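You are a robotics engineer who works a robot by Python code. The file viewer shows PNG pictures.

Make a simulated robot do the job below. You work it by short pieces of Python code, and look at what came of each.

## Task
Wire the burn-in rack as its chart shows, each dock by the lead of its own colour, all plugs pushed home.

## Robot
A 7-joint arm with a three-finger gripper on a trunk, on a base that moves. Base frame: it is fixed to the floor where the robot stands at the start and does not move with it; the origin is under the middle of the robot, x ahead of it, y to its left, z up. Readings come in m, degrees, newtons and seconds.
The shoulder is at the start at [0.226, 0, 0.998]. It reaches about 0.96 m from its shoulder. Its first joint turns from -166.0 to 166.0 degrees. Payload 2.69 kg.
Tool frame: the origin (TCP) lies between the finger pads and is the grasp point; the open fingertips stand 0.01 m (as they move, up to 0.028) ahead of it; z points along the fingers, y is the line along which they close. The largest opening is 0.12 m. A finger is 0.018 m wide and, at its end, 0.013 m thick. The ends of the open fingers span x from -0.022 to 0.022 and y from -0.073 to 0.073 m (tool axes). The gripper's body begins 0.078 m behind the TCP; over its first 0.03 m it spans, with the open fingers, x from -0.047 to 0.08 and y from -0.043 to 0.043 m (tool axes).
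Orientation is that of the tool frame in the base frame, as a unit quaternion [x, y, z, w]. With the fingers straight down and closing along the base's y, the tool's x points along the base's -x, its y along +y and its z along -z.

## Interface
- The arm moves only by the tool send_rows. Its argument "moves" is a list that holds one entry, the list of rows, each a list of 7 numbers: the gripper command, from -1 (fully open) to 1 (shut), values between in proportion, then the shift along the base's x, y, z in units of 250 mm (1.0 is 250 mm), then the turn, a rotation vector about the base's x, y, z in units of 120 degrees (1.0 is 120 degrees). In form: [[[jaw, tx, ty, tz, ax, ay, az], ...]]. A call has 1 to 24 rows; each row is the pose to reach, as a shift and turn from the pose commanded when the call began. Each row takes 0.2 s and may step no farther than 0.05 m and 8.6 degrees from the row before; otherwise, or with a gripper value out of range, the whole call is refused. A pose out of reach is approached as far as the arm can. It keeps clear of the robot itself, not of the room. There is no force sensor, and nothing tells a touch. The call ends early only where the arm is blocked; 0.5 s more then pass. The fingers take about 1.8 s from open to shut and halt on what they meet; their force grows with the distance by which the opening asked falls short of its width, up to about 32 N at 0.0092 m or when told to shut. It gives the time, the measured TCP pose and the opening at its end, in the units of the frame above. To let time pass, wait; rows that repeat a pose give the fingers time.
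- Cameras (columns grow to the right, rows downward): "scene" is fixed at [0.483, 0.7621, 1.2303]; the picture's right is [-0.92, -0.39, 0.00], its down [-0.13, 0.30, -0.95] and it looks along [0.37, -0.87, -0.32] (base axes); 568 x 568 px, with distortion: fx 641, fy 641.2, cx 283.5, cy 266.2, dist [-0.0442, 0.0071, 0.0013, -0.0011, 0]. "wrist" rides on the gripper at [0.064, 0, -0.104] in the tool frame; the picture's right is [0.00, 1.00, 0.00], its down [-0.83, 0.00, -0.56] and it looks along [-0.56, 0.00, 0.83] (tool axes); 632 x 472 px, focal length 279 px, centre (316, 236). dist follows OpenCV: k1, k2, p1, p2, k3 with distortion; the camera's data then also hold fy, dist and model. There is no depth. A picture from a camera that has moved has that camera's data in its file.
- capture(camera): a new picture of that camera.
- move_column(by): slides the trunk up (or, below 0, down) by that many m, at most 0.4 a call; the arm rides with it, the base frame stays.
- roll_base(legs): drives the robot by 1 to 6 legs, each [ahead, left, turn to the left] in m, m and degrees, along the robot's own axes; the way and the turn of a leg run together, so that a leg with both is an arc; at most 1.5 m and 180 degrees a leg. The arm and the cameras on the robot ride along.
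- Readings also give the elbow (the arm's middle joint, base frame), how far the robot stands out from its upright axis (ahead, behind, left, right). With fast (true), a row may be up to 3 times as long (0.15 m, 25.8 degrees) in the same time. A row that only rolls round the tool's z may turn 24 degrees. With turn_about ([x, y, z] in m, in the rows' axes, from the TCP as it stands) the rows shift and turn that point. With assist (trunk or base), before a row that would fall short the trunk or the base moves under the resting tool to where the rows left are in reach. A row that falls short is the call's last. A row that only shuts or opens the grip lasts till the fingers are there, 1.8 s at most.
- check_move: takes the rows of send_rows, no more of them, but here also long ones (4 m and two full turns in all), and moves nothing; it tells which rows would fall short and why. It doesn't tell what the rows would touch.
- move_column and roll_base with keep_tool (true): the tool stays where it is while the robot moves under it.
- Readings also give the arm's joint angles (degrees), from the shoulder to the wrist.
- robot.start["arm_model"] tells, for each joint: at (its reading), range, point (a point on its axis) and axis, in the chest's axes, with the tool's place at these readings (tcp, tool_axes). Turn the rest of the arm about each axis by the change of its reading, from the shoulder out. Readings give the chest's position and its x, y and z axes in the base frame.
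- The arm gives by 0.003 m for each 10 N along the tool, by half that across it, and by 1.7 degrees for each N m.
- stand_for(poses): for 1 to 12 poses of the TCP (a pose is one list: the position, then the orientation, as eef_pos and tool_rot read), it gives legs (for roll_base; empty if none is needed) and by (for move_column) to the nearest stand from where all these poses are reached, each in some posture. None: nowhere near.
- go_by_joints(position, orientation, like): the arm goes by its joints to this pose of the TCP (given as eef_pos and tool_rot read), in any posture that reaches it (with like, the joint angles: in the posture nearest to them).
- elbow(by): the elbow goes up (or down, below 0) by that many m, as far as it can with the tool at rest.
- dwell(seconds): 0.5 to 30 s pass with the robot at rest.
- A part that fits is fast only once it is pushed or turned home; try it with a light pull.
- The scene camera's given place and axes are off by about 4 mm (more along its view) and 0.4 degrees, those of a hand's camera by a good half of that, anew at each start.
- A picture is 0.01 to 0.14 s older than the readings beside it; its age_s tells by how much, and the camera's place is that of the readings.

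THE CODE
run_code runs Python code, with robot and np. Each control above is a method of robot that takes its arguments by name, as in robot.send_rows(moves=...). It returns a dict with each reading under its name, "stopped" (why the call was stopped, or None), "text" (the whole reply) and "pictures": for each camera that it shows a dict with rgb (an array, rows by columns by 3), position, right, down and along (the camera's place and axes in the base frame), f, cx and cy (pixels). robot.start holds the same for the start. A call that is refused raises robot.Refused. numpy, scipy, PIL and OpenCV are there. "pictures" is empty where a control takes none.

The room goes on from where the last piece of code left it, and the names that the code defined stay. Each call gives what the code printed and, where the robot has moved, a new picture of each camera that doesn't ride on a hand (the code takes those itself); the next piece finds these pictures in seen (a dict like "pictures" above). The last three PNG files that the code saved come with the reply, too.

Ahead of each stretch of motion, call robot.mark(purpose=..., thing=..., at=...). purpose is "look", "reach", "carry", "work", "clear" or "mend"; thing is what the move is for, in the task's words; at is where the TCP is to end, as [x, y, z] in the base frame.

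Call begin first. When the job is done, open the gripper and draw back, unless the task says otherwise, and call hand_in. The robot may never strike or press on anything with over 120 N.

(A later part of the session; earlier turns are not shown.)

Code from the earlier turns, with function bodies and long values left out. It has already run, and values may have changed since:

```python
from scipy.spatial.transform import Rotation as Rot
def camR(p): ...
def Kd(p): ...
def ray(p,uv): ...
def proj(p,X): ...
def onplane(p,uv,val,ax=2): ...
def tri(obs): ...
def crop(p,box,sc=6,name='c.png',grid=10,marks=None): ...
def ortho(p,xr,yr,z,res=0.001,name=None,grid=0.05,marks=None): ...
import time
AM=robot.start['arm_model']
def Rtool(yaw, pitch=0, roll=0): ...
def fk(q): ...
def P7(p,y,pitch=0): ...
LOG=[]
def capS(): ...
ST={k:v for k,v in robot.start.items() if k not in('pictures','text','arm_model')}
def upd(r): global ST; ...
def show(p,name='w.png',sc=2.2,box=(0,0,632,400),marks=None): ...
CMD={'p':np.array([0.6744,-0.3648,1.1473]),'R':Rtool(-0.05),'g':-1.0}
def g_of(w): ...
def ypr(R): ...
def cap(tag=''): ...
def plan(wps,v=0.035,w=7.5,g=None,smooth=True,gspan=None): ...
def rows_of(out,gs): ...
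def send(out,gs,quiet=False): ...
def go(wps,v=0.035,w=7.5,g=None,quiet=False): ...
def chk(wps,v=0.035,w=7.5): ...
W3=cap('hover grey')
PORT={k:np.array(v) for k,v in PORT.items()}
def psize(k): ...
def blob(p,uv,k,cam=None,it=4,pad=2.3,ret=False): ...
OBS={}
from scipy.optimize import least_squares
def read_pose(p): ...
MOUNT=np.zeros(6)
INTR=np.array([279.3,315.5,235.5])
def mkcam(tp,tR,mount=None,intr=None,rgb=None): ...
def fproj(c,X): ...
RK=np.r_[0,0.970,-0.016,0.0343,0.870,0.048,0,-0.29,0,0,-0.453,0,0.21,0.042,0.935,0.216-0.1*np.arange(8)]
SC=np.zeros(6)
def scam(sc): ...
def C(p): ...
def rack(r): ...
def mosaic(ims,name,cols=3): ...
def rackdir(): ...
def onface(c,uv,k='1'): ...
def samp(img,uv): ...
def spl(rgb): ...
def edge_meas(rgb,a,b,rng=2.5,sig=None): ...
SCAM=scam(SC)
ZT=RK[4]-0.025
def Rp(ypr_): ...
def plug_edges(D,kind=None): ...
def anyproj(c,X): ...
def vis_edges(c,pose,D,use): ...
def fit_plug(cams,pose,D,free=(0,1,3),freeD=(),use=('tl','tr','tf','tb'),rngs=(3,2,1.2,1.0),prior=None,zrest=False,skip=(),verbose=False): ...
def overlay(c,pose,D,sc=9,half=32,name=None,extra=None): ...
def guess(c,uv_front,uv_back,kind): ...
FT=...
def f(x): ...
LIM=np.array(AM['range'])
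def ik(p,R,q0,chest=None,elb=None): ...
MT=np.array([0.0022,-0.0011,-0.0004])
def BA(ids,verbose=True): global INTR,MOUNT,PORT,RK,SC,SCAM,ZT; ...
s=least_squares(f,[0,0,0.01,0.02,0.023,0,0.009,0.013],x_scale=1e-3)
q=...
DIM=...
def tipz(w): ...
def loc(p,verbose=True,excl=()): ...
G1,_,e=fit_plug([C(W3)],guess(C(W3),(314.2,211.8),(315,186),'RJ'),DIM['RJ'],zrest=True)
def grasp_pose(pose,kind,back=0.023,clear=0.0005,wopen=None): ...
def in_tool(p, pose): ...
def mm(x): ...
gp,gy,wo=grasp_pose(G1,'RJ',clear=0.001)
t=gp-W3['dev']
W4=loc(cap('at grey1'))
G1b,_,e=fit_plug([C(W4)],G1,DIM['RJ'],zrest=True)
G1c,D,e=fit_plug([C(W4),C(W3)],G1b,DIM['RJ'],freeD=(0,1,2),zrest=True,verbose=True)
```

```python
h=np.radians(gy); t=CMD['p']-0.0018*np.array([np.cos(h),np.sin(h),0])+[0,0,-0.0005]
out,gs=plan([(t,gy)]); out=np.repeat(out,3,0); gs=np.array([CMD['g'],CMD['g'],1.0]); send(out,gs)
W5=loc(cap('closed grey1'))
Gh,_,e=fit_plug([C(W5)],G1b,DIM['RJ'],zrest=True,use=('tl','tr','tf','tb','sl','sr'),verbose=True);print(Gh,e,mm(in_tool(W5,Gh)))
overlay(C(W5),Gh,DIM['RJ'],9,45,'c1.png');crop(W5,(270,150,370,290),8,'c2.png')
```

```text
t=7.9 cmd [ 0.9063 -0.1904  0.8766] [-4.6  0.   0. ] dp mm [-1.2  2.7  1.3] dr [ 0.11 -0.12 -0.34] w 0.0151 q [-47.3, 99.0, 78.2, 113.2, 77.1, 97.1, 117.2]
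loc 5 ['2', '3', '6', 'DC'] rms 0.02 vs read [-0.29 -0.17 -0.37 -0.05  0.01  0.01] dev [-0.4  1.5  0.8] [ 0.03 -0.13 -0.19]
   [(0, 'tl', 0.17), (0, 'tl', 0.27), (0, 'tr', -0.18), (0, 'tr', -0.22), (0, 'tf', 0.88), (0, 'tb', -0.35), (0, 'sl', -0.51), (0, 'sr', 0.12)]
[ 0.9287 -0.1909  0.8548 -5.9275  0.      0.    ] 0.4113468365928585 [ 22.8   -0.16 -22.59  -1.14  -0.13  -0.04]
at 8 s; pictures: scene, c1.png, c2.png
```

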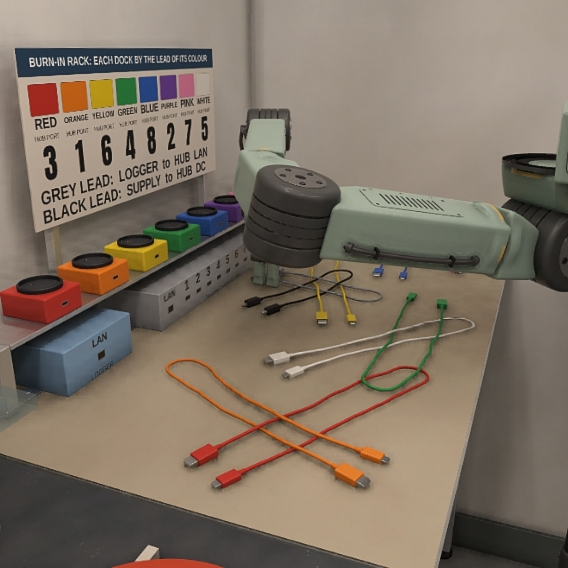

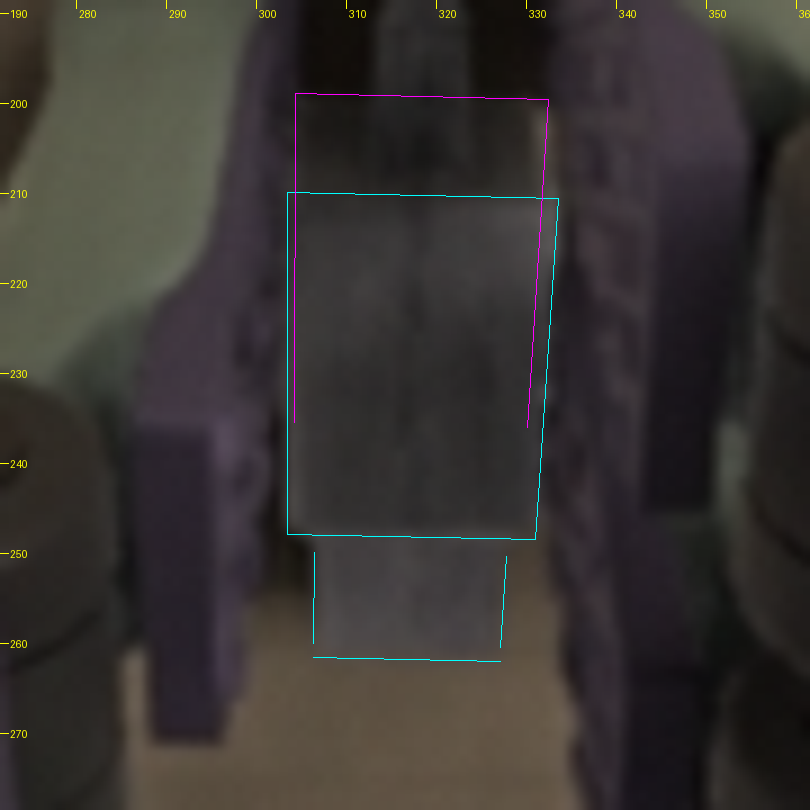

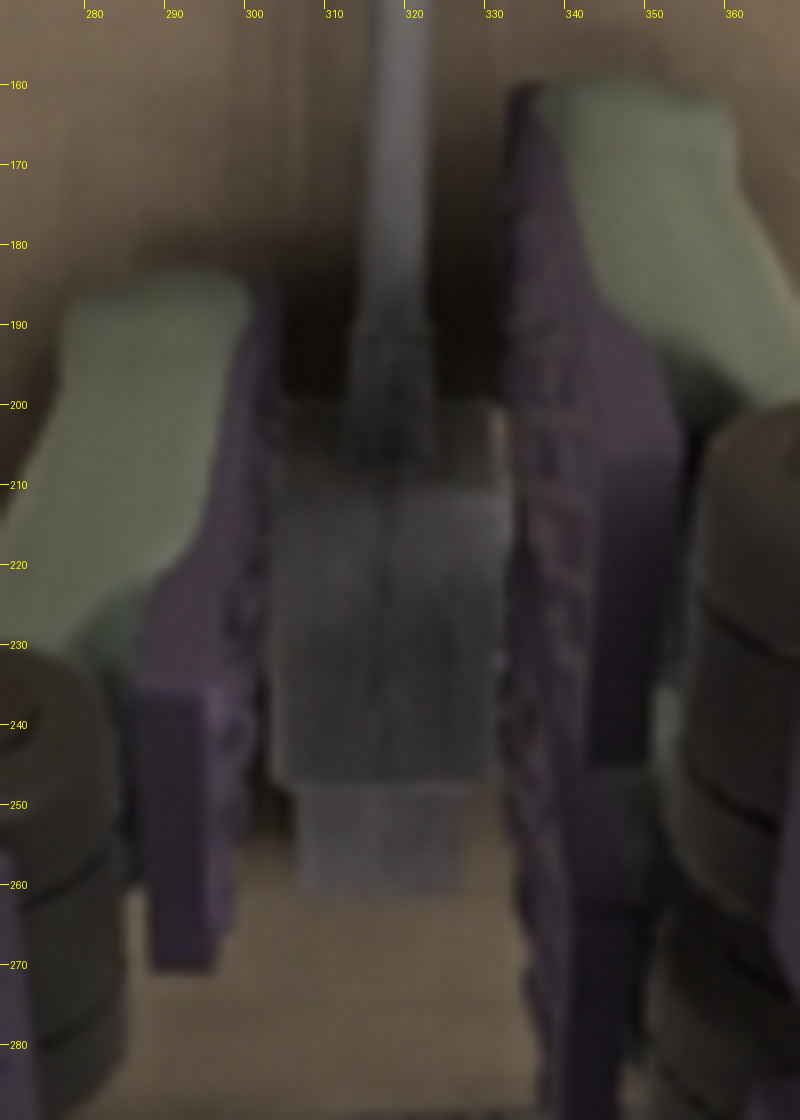

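```python
FL=Rot.from_quat([0,1,0,0])
def from_tool(p,ih):
    Rf=(p['tR']*FL.inv()).as_matrix(); e=Rot.from_matrix(Rf@Rp(ih[3:])).as_euler('ZYX',degrees=True)
    return np.r_[p['tp']+Rf@ih[:3],e[0],-e[1],e[2]]
def tool_for(port,ih,kind,gap):
    # tool pose that puts the shell tip 'gap' before the port face
    n,_=rackdir(); Rw=Rp([np.degrees(RK[0]),0,0]); Rf=Rw@Rp(ih[3:]).T
    o=PORT[port]-n*(DIM[kind][3]+gap); e=Rot.from_matrix(Rf).as_euler('ZYX',degrees=True)
    return o-Rf@ih[:3], np.array([e[0],-e[1],e[2]])
def err_port(p,ih,port,kind):
    w=from_tool(p,ih); tip=w[:3]+Rp(w[3:])@[DIM[kind][3],0,0]; n,l=rackdir(); d=tip-PORT[port]
    return np.r_[np.dot(d,n),np.dot(d,l),d[2],w[3]-np.degrees(RK[0]),w[4],w[5]]
DIM['RJ']=[0.0232,0.0153,0.0116,0.011,0.0117,0.008]
Gh,_,e=fit_plug([C(W5)],Gh,DIM['RJ'],zrest=True,use=('tl','tr','tf','sl','sr','sf'),verbose=True)
IH=in_tool(W5,Gh);IH[4:]=0;print(mm(IH))
tp,ty=tool_for('LAN',IH,'RJ',0.008)
robot.mark(purpose='carry',thing='grey lead',at=list(map(float,tp)))
t=tp-W5['dev'];p0=CMD['p'].copy()
wps=[(p0+[-0.003,0.005,0.025],gy),(p0+[-0.003,0.04,0.05],gy+1),(np.array([t[0]-0.012,t[1]-0.04,p0[2]+0.05]),ty[0]),(t+[-0.006,-0.005,0.008],ty),(t,ty)]
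go(wps,v=0.03)
W6=loc(cap('pre LAN'))
w6,_,e=fit_plug([C(W6)],from_tool(W6,IH),DIM['RJ'],use=('tl','tr','tf','sl','sr','sf'),verbose=True)
print(mm(in_tool(W6,w6)),mm(err_port(W6,IH,'LAN','RJ')))
show(W6);overlay(C(W6),from_tool(W6,IH),DIM['RJ'],9,45,'c1.png',extra=PORT['LAN'])
```

```text
[(0, 'tl', -0.31), (0, 'tl', -0.18), (0, 'tr', 0.27), (0, 'tr', 0.21), (0, 'tf', 0.08), (0, 'sl', -0.48), (0, 'sr', 0.1), (0, 'sf', -0.45)]
[ 22.56  -0.16 -22.79  -1.26   0.     0.  ]
t=10.5 cmd [0.9264 0.0271 0.8958] [1.9 0.  0. ] dp mm [-0.2 -0.4 -1.4] dr [0.   0.   0.07] w 0.0151 q [-71.1, 102.0, 79.1, 105.6, 75.5, 97.1, 141.5]
loc 6 ['2', '3', '4', 'log'] rms 0.05 vs read [ 0.08  0.2   0.81  0.06 -0.01 -0.03] dev [-0.5 -0.6 -0.8] [ 0.14 -0.04  0.16]
   [(0, 'tl', -0.33), (0, 'tl', 0.13), (0, 'tr', 0.15), (0, 'tr', -0.03), (0, 'tf', 0.2), (0, 'sl', -0.07), (0, 'sr', 0.99), (0, 'sf', -0.2)]
[ 22.59  -0.33 -22.79  -1.95   0.    -0.  ] [-8.12 -2.02 -1.62  0.16  0.04  0.14]
at 11 s; pictures: scene, w.png, c1.png
```

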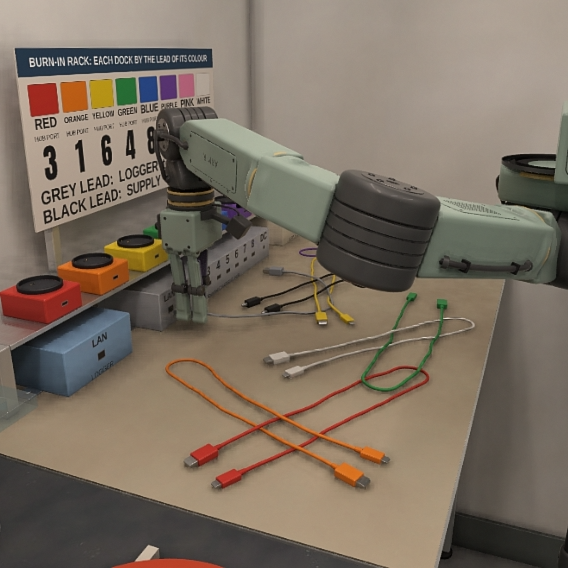

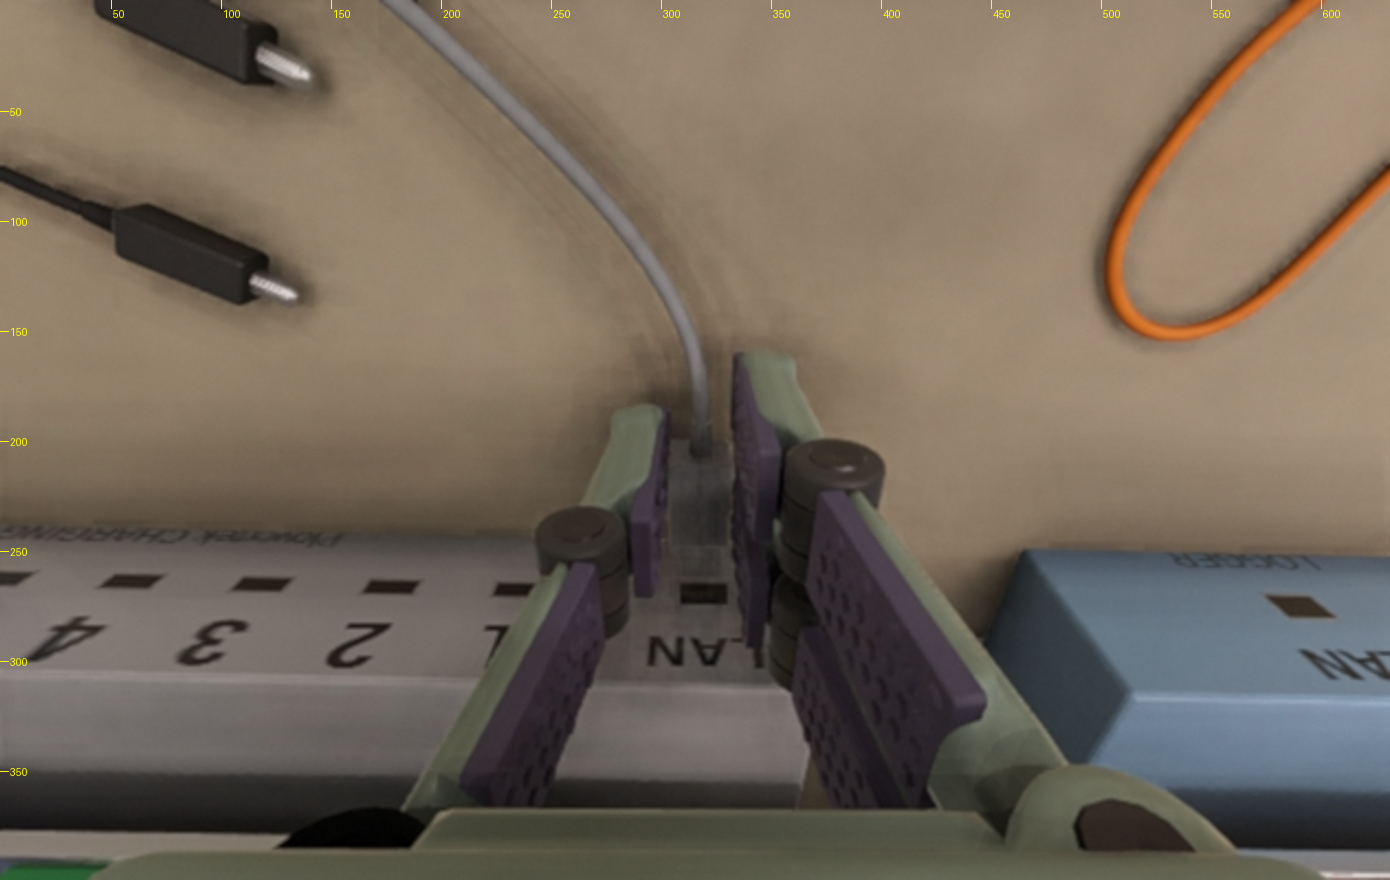

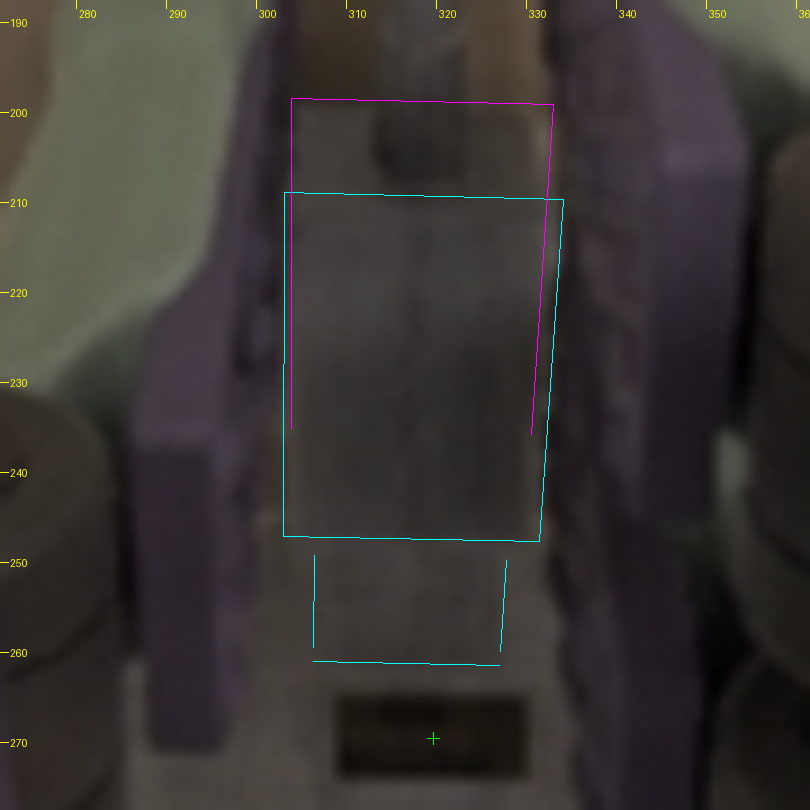

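```python
def enh(c,box=(285,195,350,300)):
    d=dict(c); a=c['rgb'].astype(float); r=a[box[1]:box[3],box[0]:box[2]]; lo,hi=np.percentile(r,0.5),np.percentile(r,99.5)
    d['rgb']=np.clip((a-lo)/(hi-lo)*255,0,255).astype('u1'); return d
def correct(p,ih,port,kind,gap,dz=0,dy=0):
    tp,ty=tool_for(port,ih,kind,gap); _,l=rackdir()
    cur=ypr(p['tR']); dr=ty-cur; dr[np.abs(dr)<0.3]=0
    return p['cp']+(tp+[0,0,dz]+l*dy-p['tp']), p['ypr']+dr
t,y=correct(W6,IH,'LAN','RJ',0.0015)
n,l=rackdir()
go([(t-0.003*n,y),(t,y)])
W7=loc(cap('near LAN'))
print(mm(err_port(W7,IH,'LAN','RJ')))
mosaic([overlay(enh(C(W7)),from_tool(W7,IH),DIM['RJ'],9,42,None,extra=PORT['LAN']),crop(enh(C(W7)),(275,195,359,279),9,None),crop(enh(C(W6)),(275,195,359,279),9,None),crop(enh(C(W5)),(275,195,359,279),9,None)],'c1.png',2)
```

```text
t=11.3 cmd [0.933  0.0294 0.8974] [1.9 0.  0. ] dp mm [-0.1 -1.3  0.7] dr [ 0.11  0.   -0.04] w 0.0151 q [-70.2, 102.2, 79.2, 103.9, 75.7, 97.4, 142.4]
loc 7 ['2', '3', '4', 'log'] rms 0.03 vs read [-0.42  0.42  0.17  0.05  0.    0.03] dev [-0.1 -0.4  0.3] [ 0.22 -0.02  0.09]
[-1.08  0.4   1.09  0.09  0.03  0.22]
at 11 s; pictures: scene, c1.png
```

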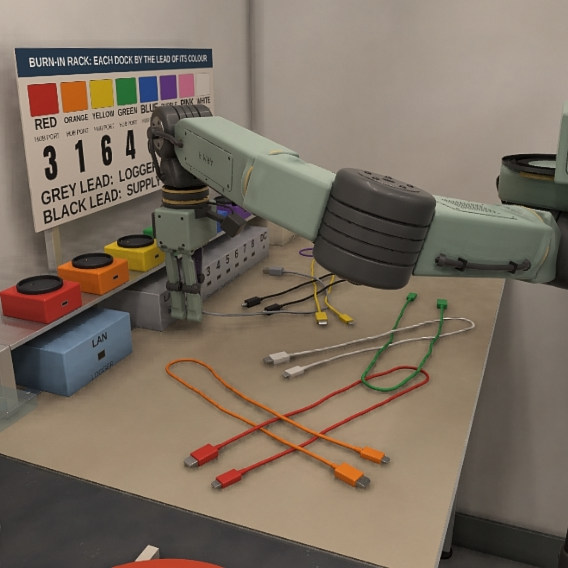

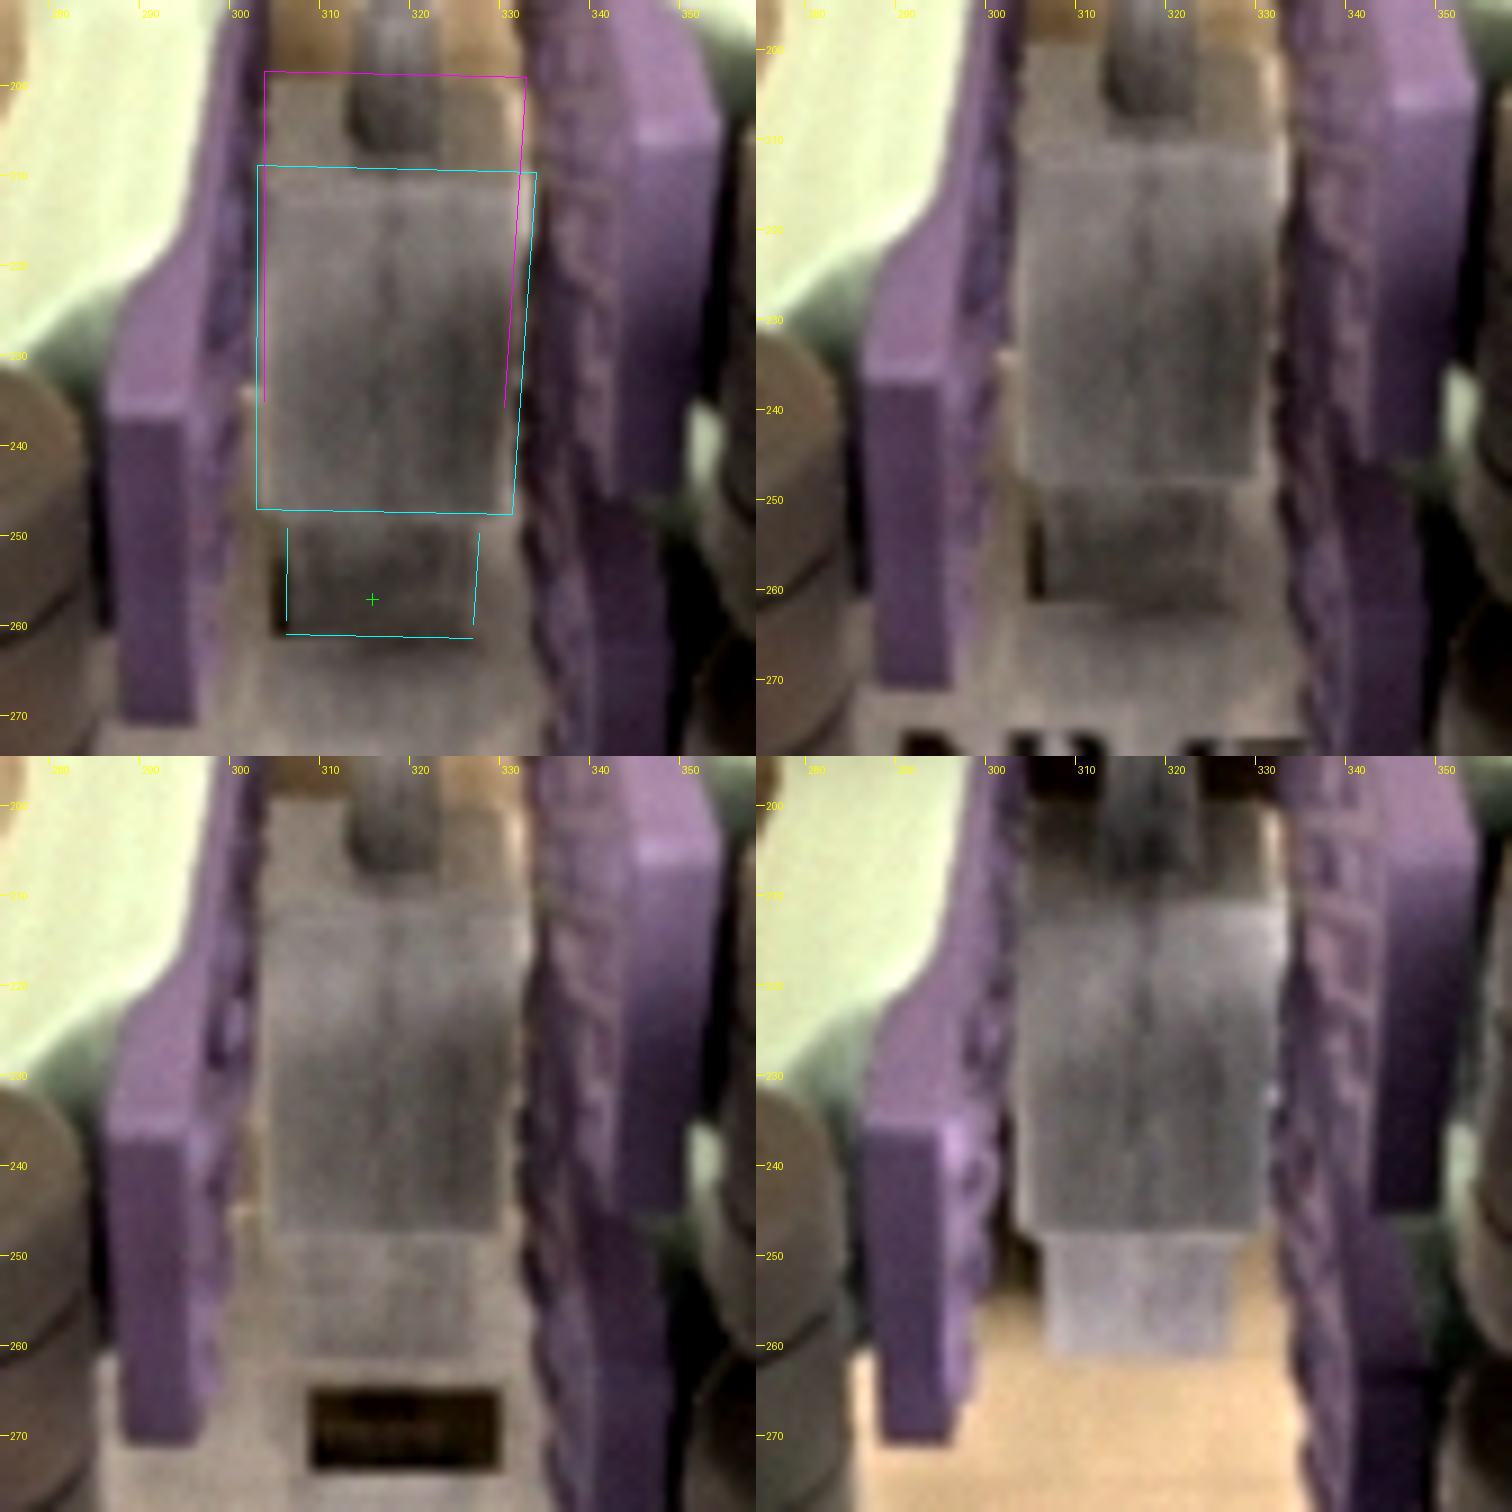

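```python
W8=loc(cap('near LAN rest'))
print(W7['age_s'],W8['age_s'],W6['age_s'],W7['position'],W8['position'])
print(mm(err_port(W8,IH,'LAN','RJ')))
for k in OBS[8]: print(k,OBS[8][k]-OBS[7].get(k,0))
for p in LOG[3:]:
    a,R,pts=fk(p['st']['joint angles']); print(p['idx'],mm(np.r_[a+np.array([0.3725,-0.1094,0.9974])-p['tp']]))
```

```text
loc 8 ['2', '3', '4', 'log'] rms 0.02 vs read [-0.38  0.47  0.05  0.03  0.    0.03] dev [-0.1 -0.3  0.1] [ 0.21 -0.02  0.08]
0.035 0.021 0.039 [0.8697 0.0264 1.0009] [0.8697 0.0264 1.0009]
[-1.04  0.44  0.97  0.08  0.03  0.21]
2 [-0.1478  0.0447]
3 [-0.1941  0.0487]
4 [-0.188   0.0467]
log [0.2169 0.0946]
3 [-0.03  0.38  0.04]
4 [-0.51 -0.15  0.51]
5 [0.03 0.12 0.56]
6 [-0.59  0.41  1.18]
7 [-0.16  0.11  1.32]
8 [-0.21  0.06  1.44]
at 11 s; pictures: none, as the robot has not moved
```

```python
def look(tag='',verbose=True,excl=()):
    time.sleep(0.7); return loc(cap(tag),verbose,excl)
t,y=correct(W8,IH,'LAN','RJ',0.0005)
go([(t,y)])
Wa=loc(cap('x'));W9=look('mouth LAN')
print(mm(err_port(Wa,IH,'LAN','RJ')),mm(err_port(W9,IH,'LAN','RJ')))
mosaic([overlay(enh(C(W9)),from_tool(W9,IH),DIM['RJ'],9,42,None,extra=PORT['LAN']),crop(enh(C(W9)),(275,195,359,279),9,None)],'c1.png',2)
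```

```text
t=11.6 cmd [0.9336 0.0291 0.8965] [1.9 0.  0. ] dp mm [-0.5 -0.9  1.4] dr [ 0.12 -0.11 -0.04] w 0.0151 q [-70.3, 102.1, 79.3, 103.9, 75.7, 97.3, 142.5]
loc 9 ['2', '3', '4', 'log'] rms 0.02 vs read [-0.49  0.39  0.15  0.04  0.    0.04] dev [-0.6  0.   1. ] [ 0.2  -0.11  0.07]
loc 10 ['2', '3', '4', 'log'] rms 0.04 vs read [-0.49  0.37  0.15  0.05  0.    0.04] dev [-0.6  0.   1. ] [ 0.21 -0.11  0.07]
[-0.96  0.48  0.96  0.07  0.12  0.2 ] [-0.96  0.47  0.96  0.07  0.12  0.2 ]
at 12 s; pictures: scene, c1.png
```

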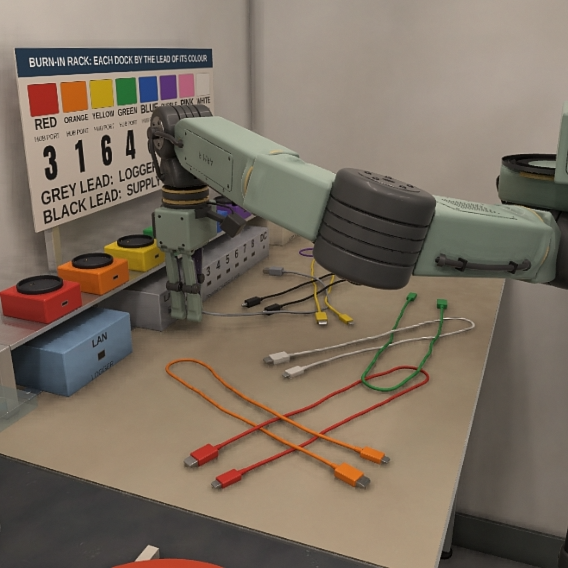

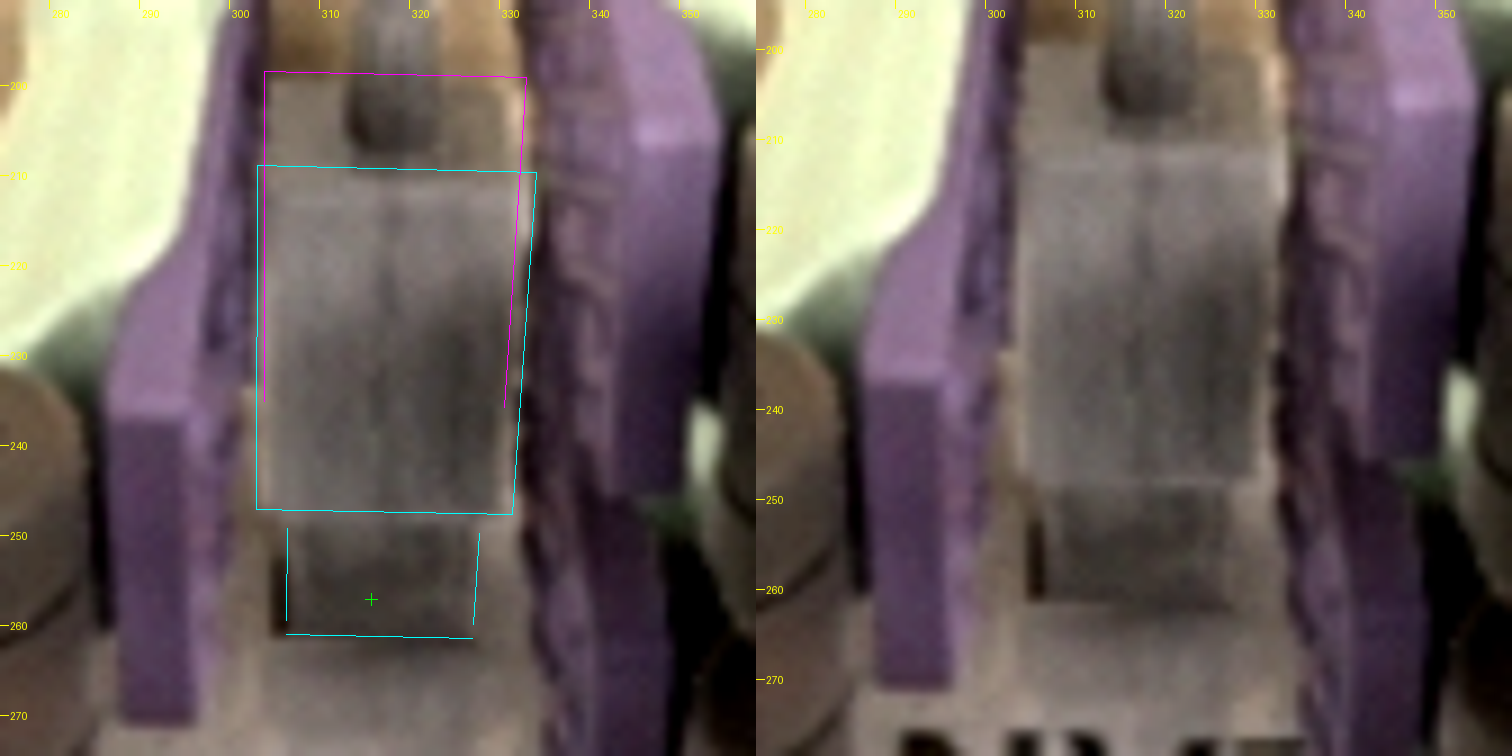

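```python
r=upd(robot.dwell(seconds=0.6));print(r['time'],r['joint angles'],r['eef_pos'])
W11=look('mouth LAN')
print(mm(err_port(W11,IH,'LAN','RJ')))
```

```text
12.2 [-70.3, 102.1, 79.2, 103.9, 75.7, 97.2, 142.6] [0.9331, 0.0284, 0.8979]
loc 11 ['2', '3', '4', 'log'] rms 0.04 vs read [-0.3   0.13  0.14 -0.02  0.    0.  ] dev [-0.5  0.3  0.8] [ 0.09 -0.25 -0.05]
[-0.78  0.58  0.86 -0.05  0.25  0.09]
at 12 s; pictures: scene
```

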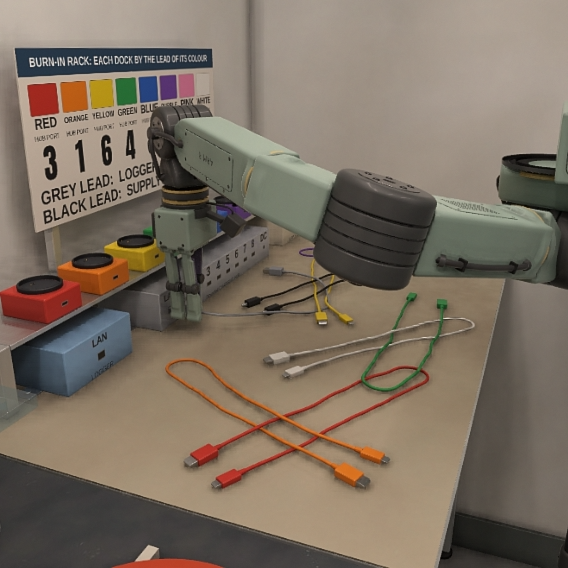

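```python
t=CMD['p']+[0,0,-0.0006]-l*0.0004
y=CMD['ypr'].copy()
go([(t,y),(t+0.001*n,y),(t+0.002*n,y),(t+0.003*n,y),(t+0.004*n,y),(t+0.004*n,y)])
W12=look('enter LAN')
print(mm(err_port(W12,IH,'LAN','RJ')))
mosaic([overlay(enh(C(W12)),from_tool(W12,IH),DIM['RJ'],9,42,None,extra=PORT['LAN']),crop(enh(C(W12)),(275,195,359,279),9,None)],'c1.png',2)
```

```text
t=13.5 cmd [0.9376 0.0287 0.8959] [1.9 0.  0. ] dp mm [-2.   0.6  1.2] dr [ 0.11  0.   -0.04] w 0.0151 q [-69.8, 102.1, 79.4, 103.3, 75.8, 97.4, 142.6]
loc 12 ['2', '3', '4', 'log'] rms 0.03 vs read [-0.54  0.07  0.32  0.07  0.   -0.03] dev [-2.1  0.   1.6] [ 0.15 -0.01  0.03]
[1.46 0.05 0.92 0.03 0.01 0.15]
at 14 s; pictures: scene, c1.png
```

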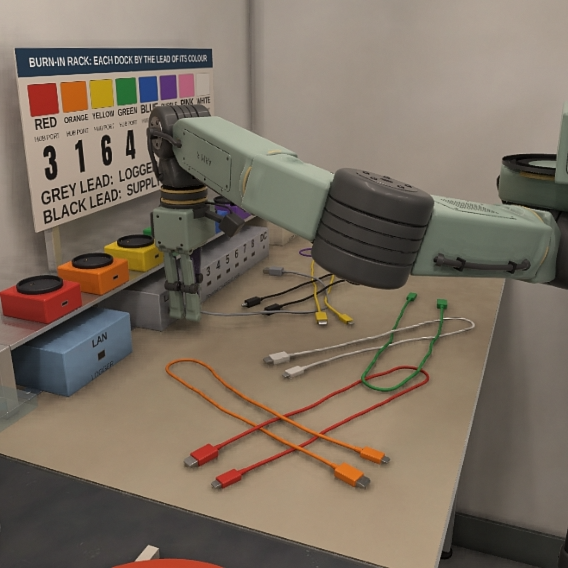

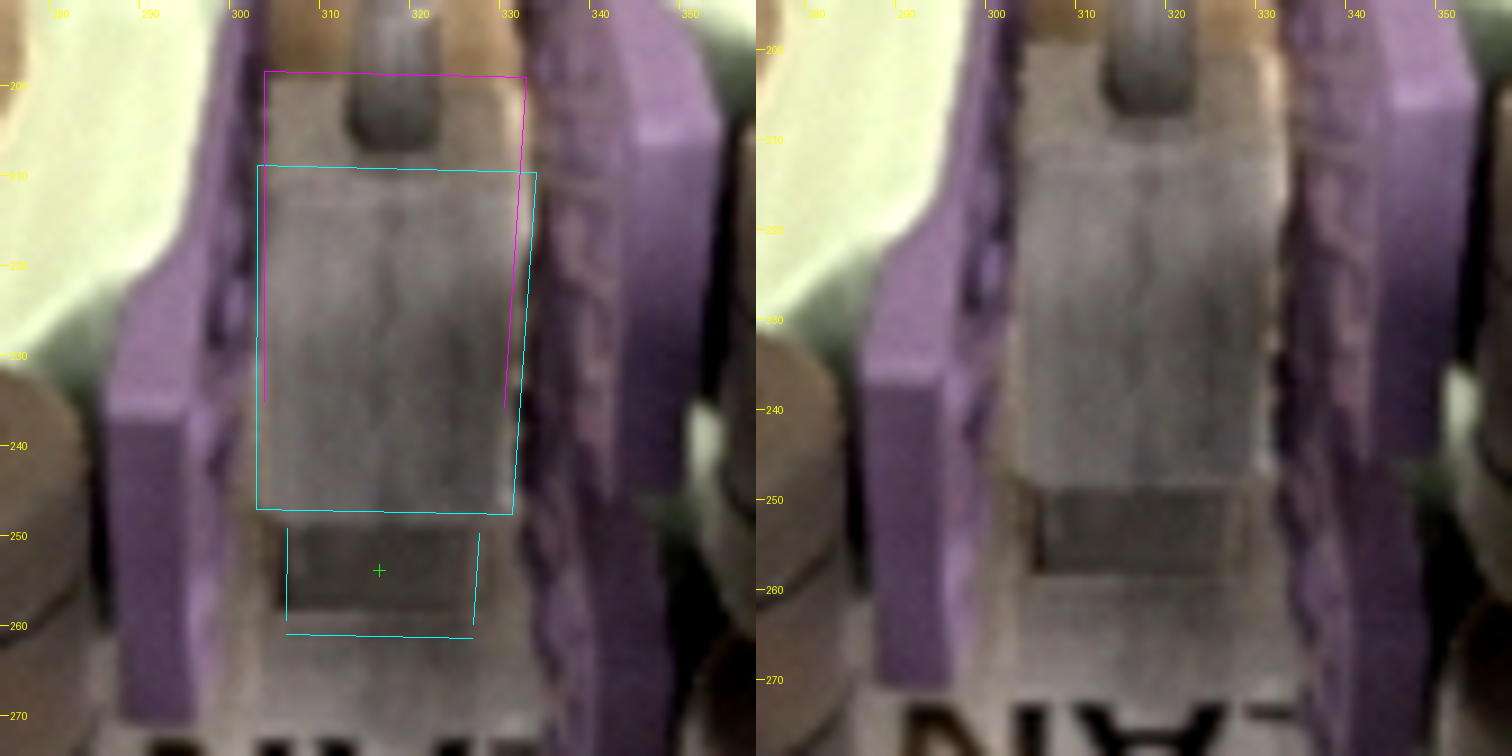

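```python
robot.mark(purpose='work',thing='grey lead into hub LAN',at=list(map(float,tool_for('LAN',IH,'RJ',-0.011)[0])))
t=CMD['p'].copy()
go([(t+0.0115*n,y),(t+0.0115*n,y)],v=0.003)
W13=look('pushed LAN')
print(mm(err_port(W13,IH,'LAN','RJ')))
def two(p,ih,kind,port,name='c1.png'):
    mosaic([overlay(enh(C(p)),from_tool(p,ih),DIM[kind],9,42,None,extra=PORT[port]),crop(enh(C(p)),(275,195,359,279),9,None)],name,2)
two(W13,IH,'RJ','LAN')
S=capS();crop(S,(140,270,240,345),10,'c2.png')
```

```text
t=14.6 cmd [0.9491 0.0288 0.8959] [1.9 0.  0. ] dp mm [-3.6 -0.1  2.1] dr [ 0.11  0.57 -0.15] w 0.0151 q [-68.2, 102.1, 80.0, 101.0, 75.8, 97.8, 143.5]
loc 13 ['2', '3', '4', 'log'] rms 0.03 vs read [-0.8   0.63 -0.99  0.08  0.01 -0.03] dev [-4.6  0.1  1.6] [0.15 0.49 0.02]
[10.28  0.08  0.53  0.02 -0.49  0.16]
at 15 s; pictures: scene, c1.png, c2.png
```

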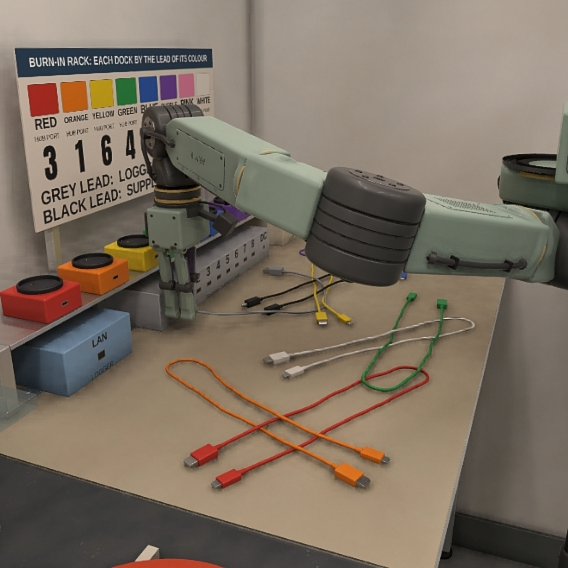

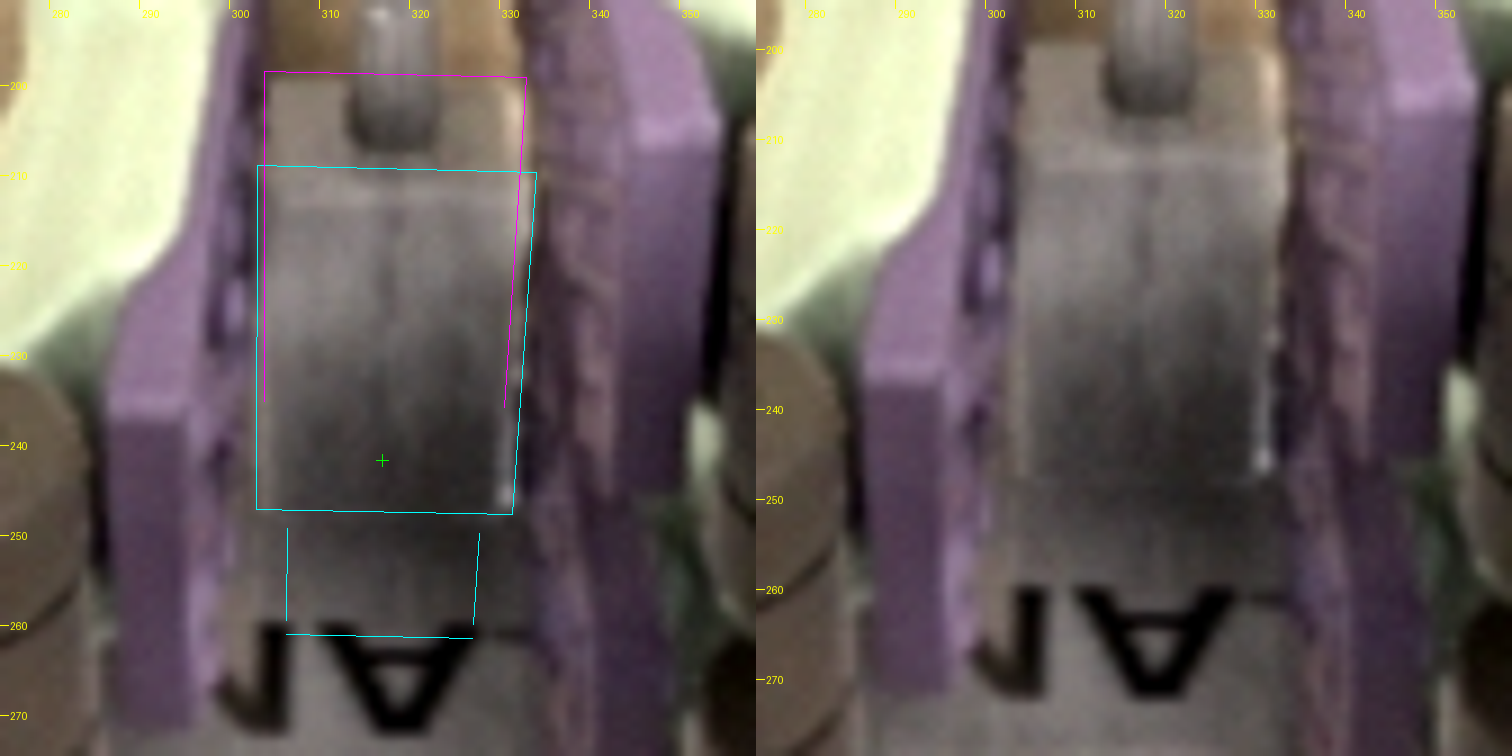

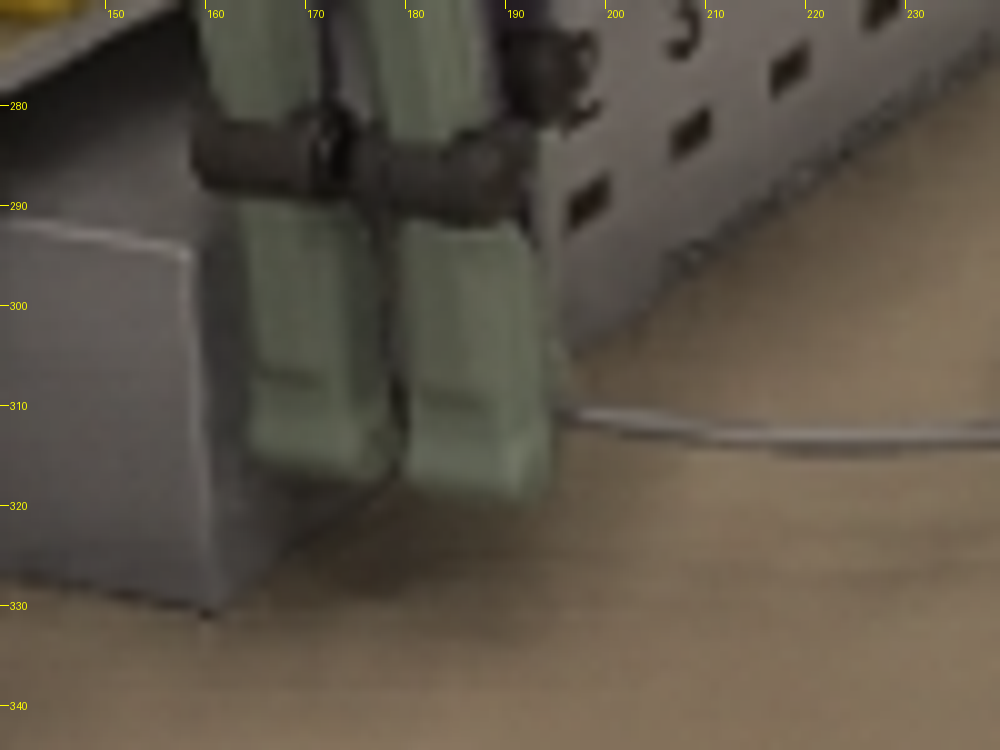

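```python
t=CMD['p'].copy()
go([(t+0.002*n,y),(t+0.002*n,y),(t+0.002*n,y)])
Wa=look('pushed more');print(mm(err_port(Wa,IH,'LAN','RJ')))
go([(t-0.0062*n+[0,0,0.0005],y),(t-0.0062*n+[0,0,0.0005],y),(t-0.0062*n+[0,0,0.0005],y)],v=0.003)
Wb=look('pull');print(mm(err_port(Wb,IH,'LAN','RJ')))
mosaic([crop(enh(C(p)),(275,195,359,279),9,None) for p in (Wa,Wb)],'c1.png',2)
```

```text
t=15.3 cmd [0.9511 0.0289 0.8959] [1.9 0.  0. ] dp mm [-5.3 -0.2  1.9] dr [ 0.22  0.58 -0.04] w 0.0151 q [-68.0, 102.2, 80.1, 100.7, 75.8, 97.9, 143.4]
loc 14 ['2', '3', '4', 'log'] rms 0.02 vs read [-0.49  0.16 -0.68 -0.01  0.01 -0.02] dev [-6.3  0.1  1.3] [0.2  0.62 0.09]
[10.5   0.24  0.23  0.09 -0.62  0.21]
t=16.4 cmd [0.9429 0.0288 0.8964] [1.9 0.  0. ] dp mm [2.8 0.3 1.3] dr [ 0.01 -0.46 -0.15] w 0.0151 q [-69.0, 102.1, 79.7, 102.1, 76.4, 97.0, 143.0]
loc 15 ['2', '3', '4', 'log'] rms 0.03 vs read [-1.25  0.62 -0.83  0.1   0.02  0.06] dev [1.4 0.3 0.2] [ 0.16 -0.48  0.1 ]
[10.49  0.27  0.22  0.1   0.48  0.15]
at 16 s; pictures: scene, c1.png
```

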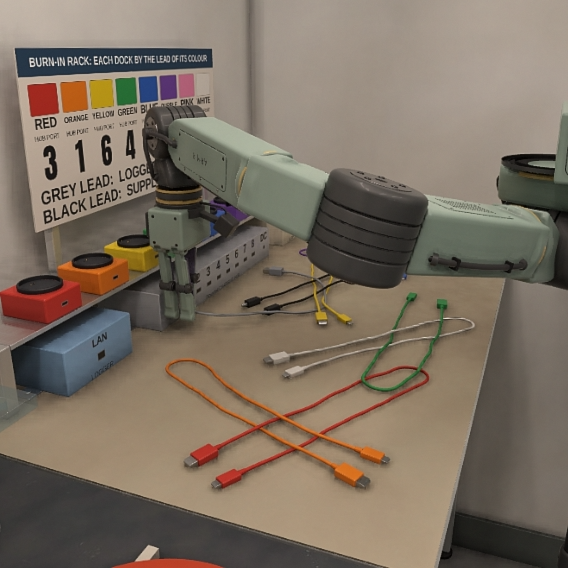

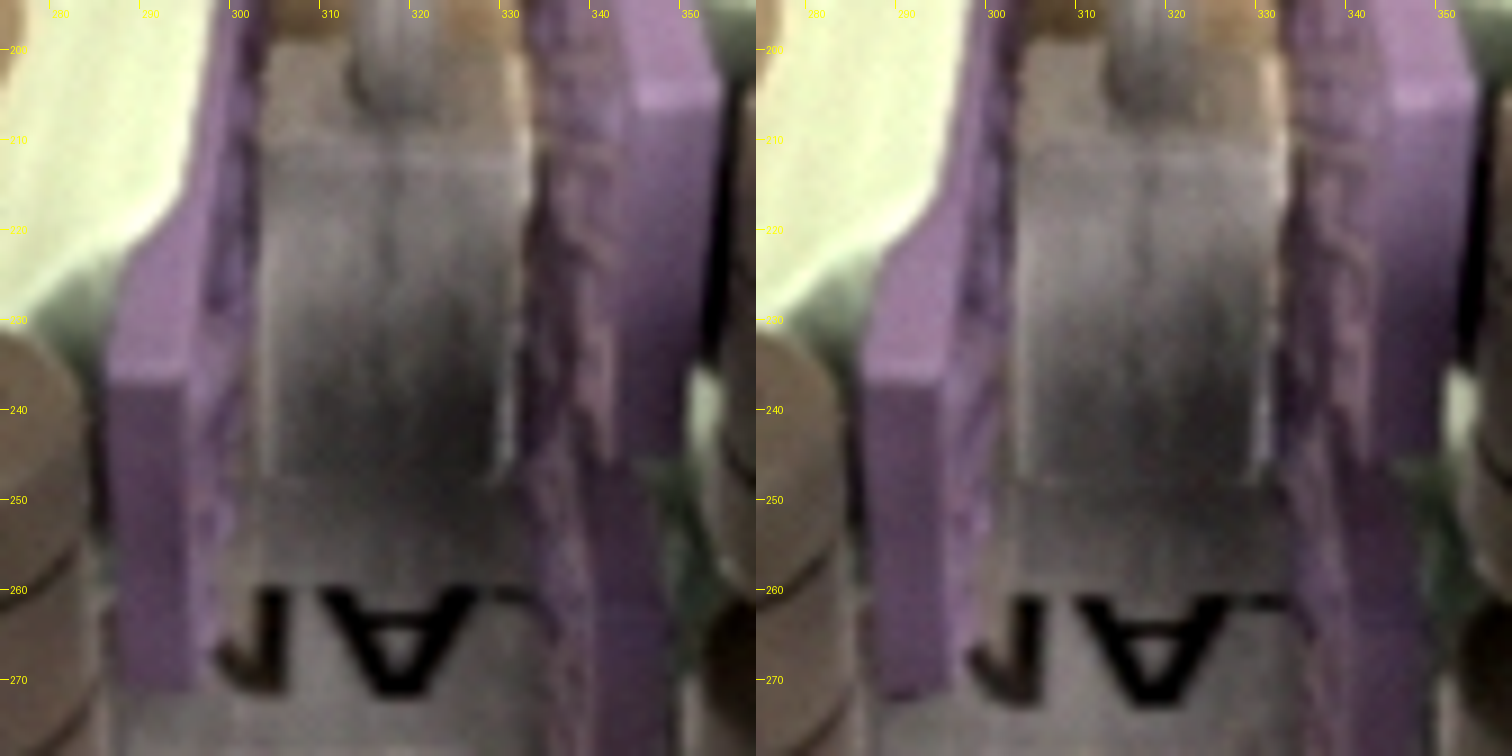

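```python
def release(wopen):
    out=np.array([np.r_[CMD['p'],CMD['ypr']]]); return send(out,np.array([g_of(wopen)]),quiet=True)
p0=CMD['p'].copy()
robot.mark(purpose='clear',thing='grey lead',at=list(map(float,p0+[-0.01,0,0.05])))
release(0.025)
go([(p0+[-0.004,0,0.018],y),(p0+[-0.012,-0.005,0.05],y)],v=0.03,quiet=True)
Wc=look('above LAN');show(Wc,'w1.png')
G2g=np.array([0.925,-0.232,ZT+0.006,-5,0,0])
gp,gy,wo=grasp_pose(G2g,'RJ')
robot.mark(purpose='reach',thing='grey lead',at=list(map(float,gp)))
go([(gp+[-0.005,0.03,0.07],gy),(gp+[-0.005,0,0.055],gy)],v=0.04,g=g_of(0.028))
Wh=look('hover grey2');show(Wh,'w2.png')
```

```text
loc 16 ['2', '3', '4', '5', '6', 'log', 'yellow', 'green'] rms 0.08 vs read [-1.46  0.61 -0.21  0.06  0.07 -0.02] dev [-1.2  1.8  0.9] [ 0.   -0.08  0.14]
t=20.0 cmd [ 0.8971 -0.23    0.9322] [-5.  0.  0.] dp mm [-2.6  0.4  4.6] dr [ 0.11 -0.12 -0.16] w 0.0281 q [-43.5, 111.2, 78.0, 109.8, 66.1, 93.5, 115.7]
loc 17 ['1', '2', '3', '4', '7', 'sup'] rms 0.08 vs read [-0.21 -0.08 -0.85  0.03  0.03  0.09] dev [-2.   0.5  3.3] [ 0.15 -0.13  0.07]
at 20 s; pictures: scene, w1.png, w2.png
```

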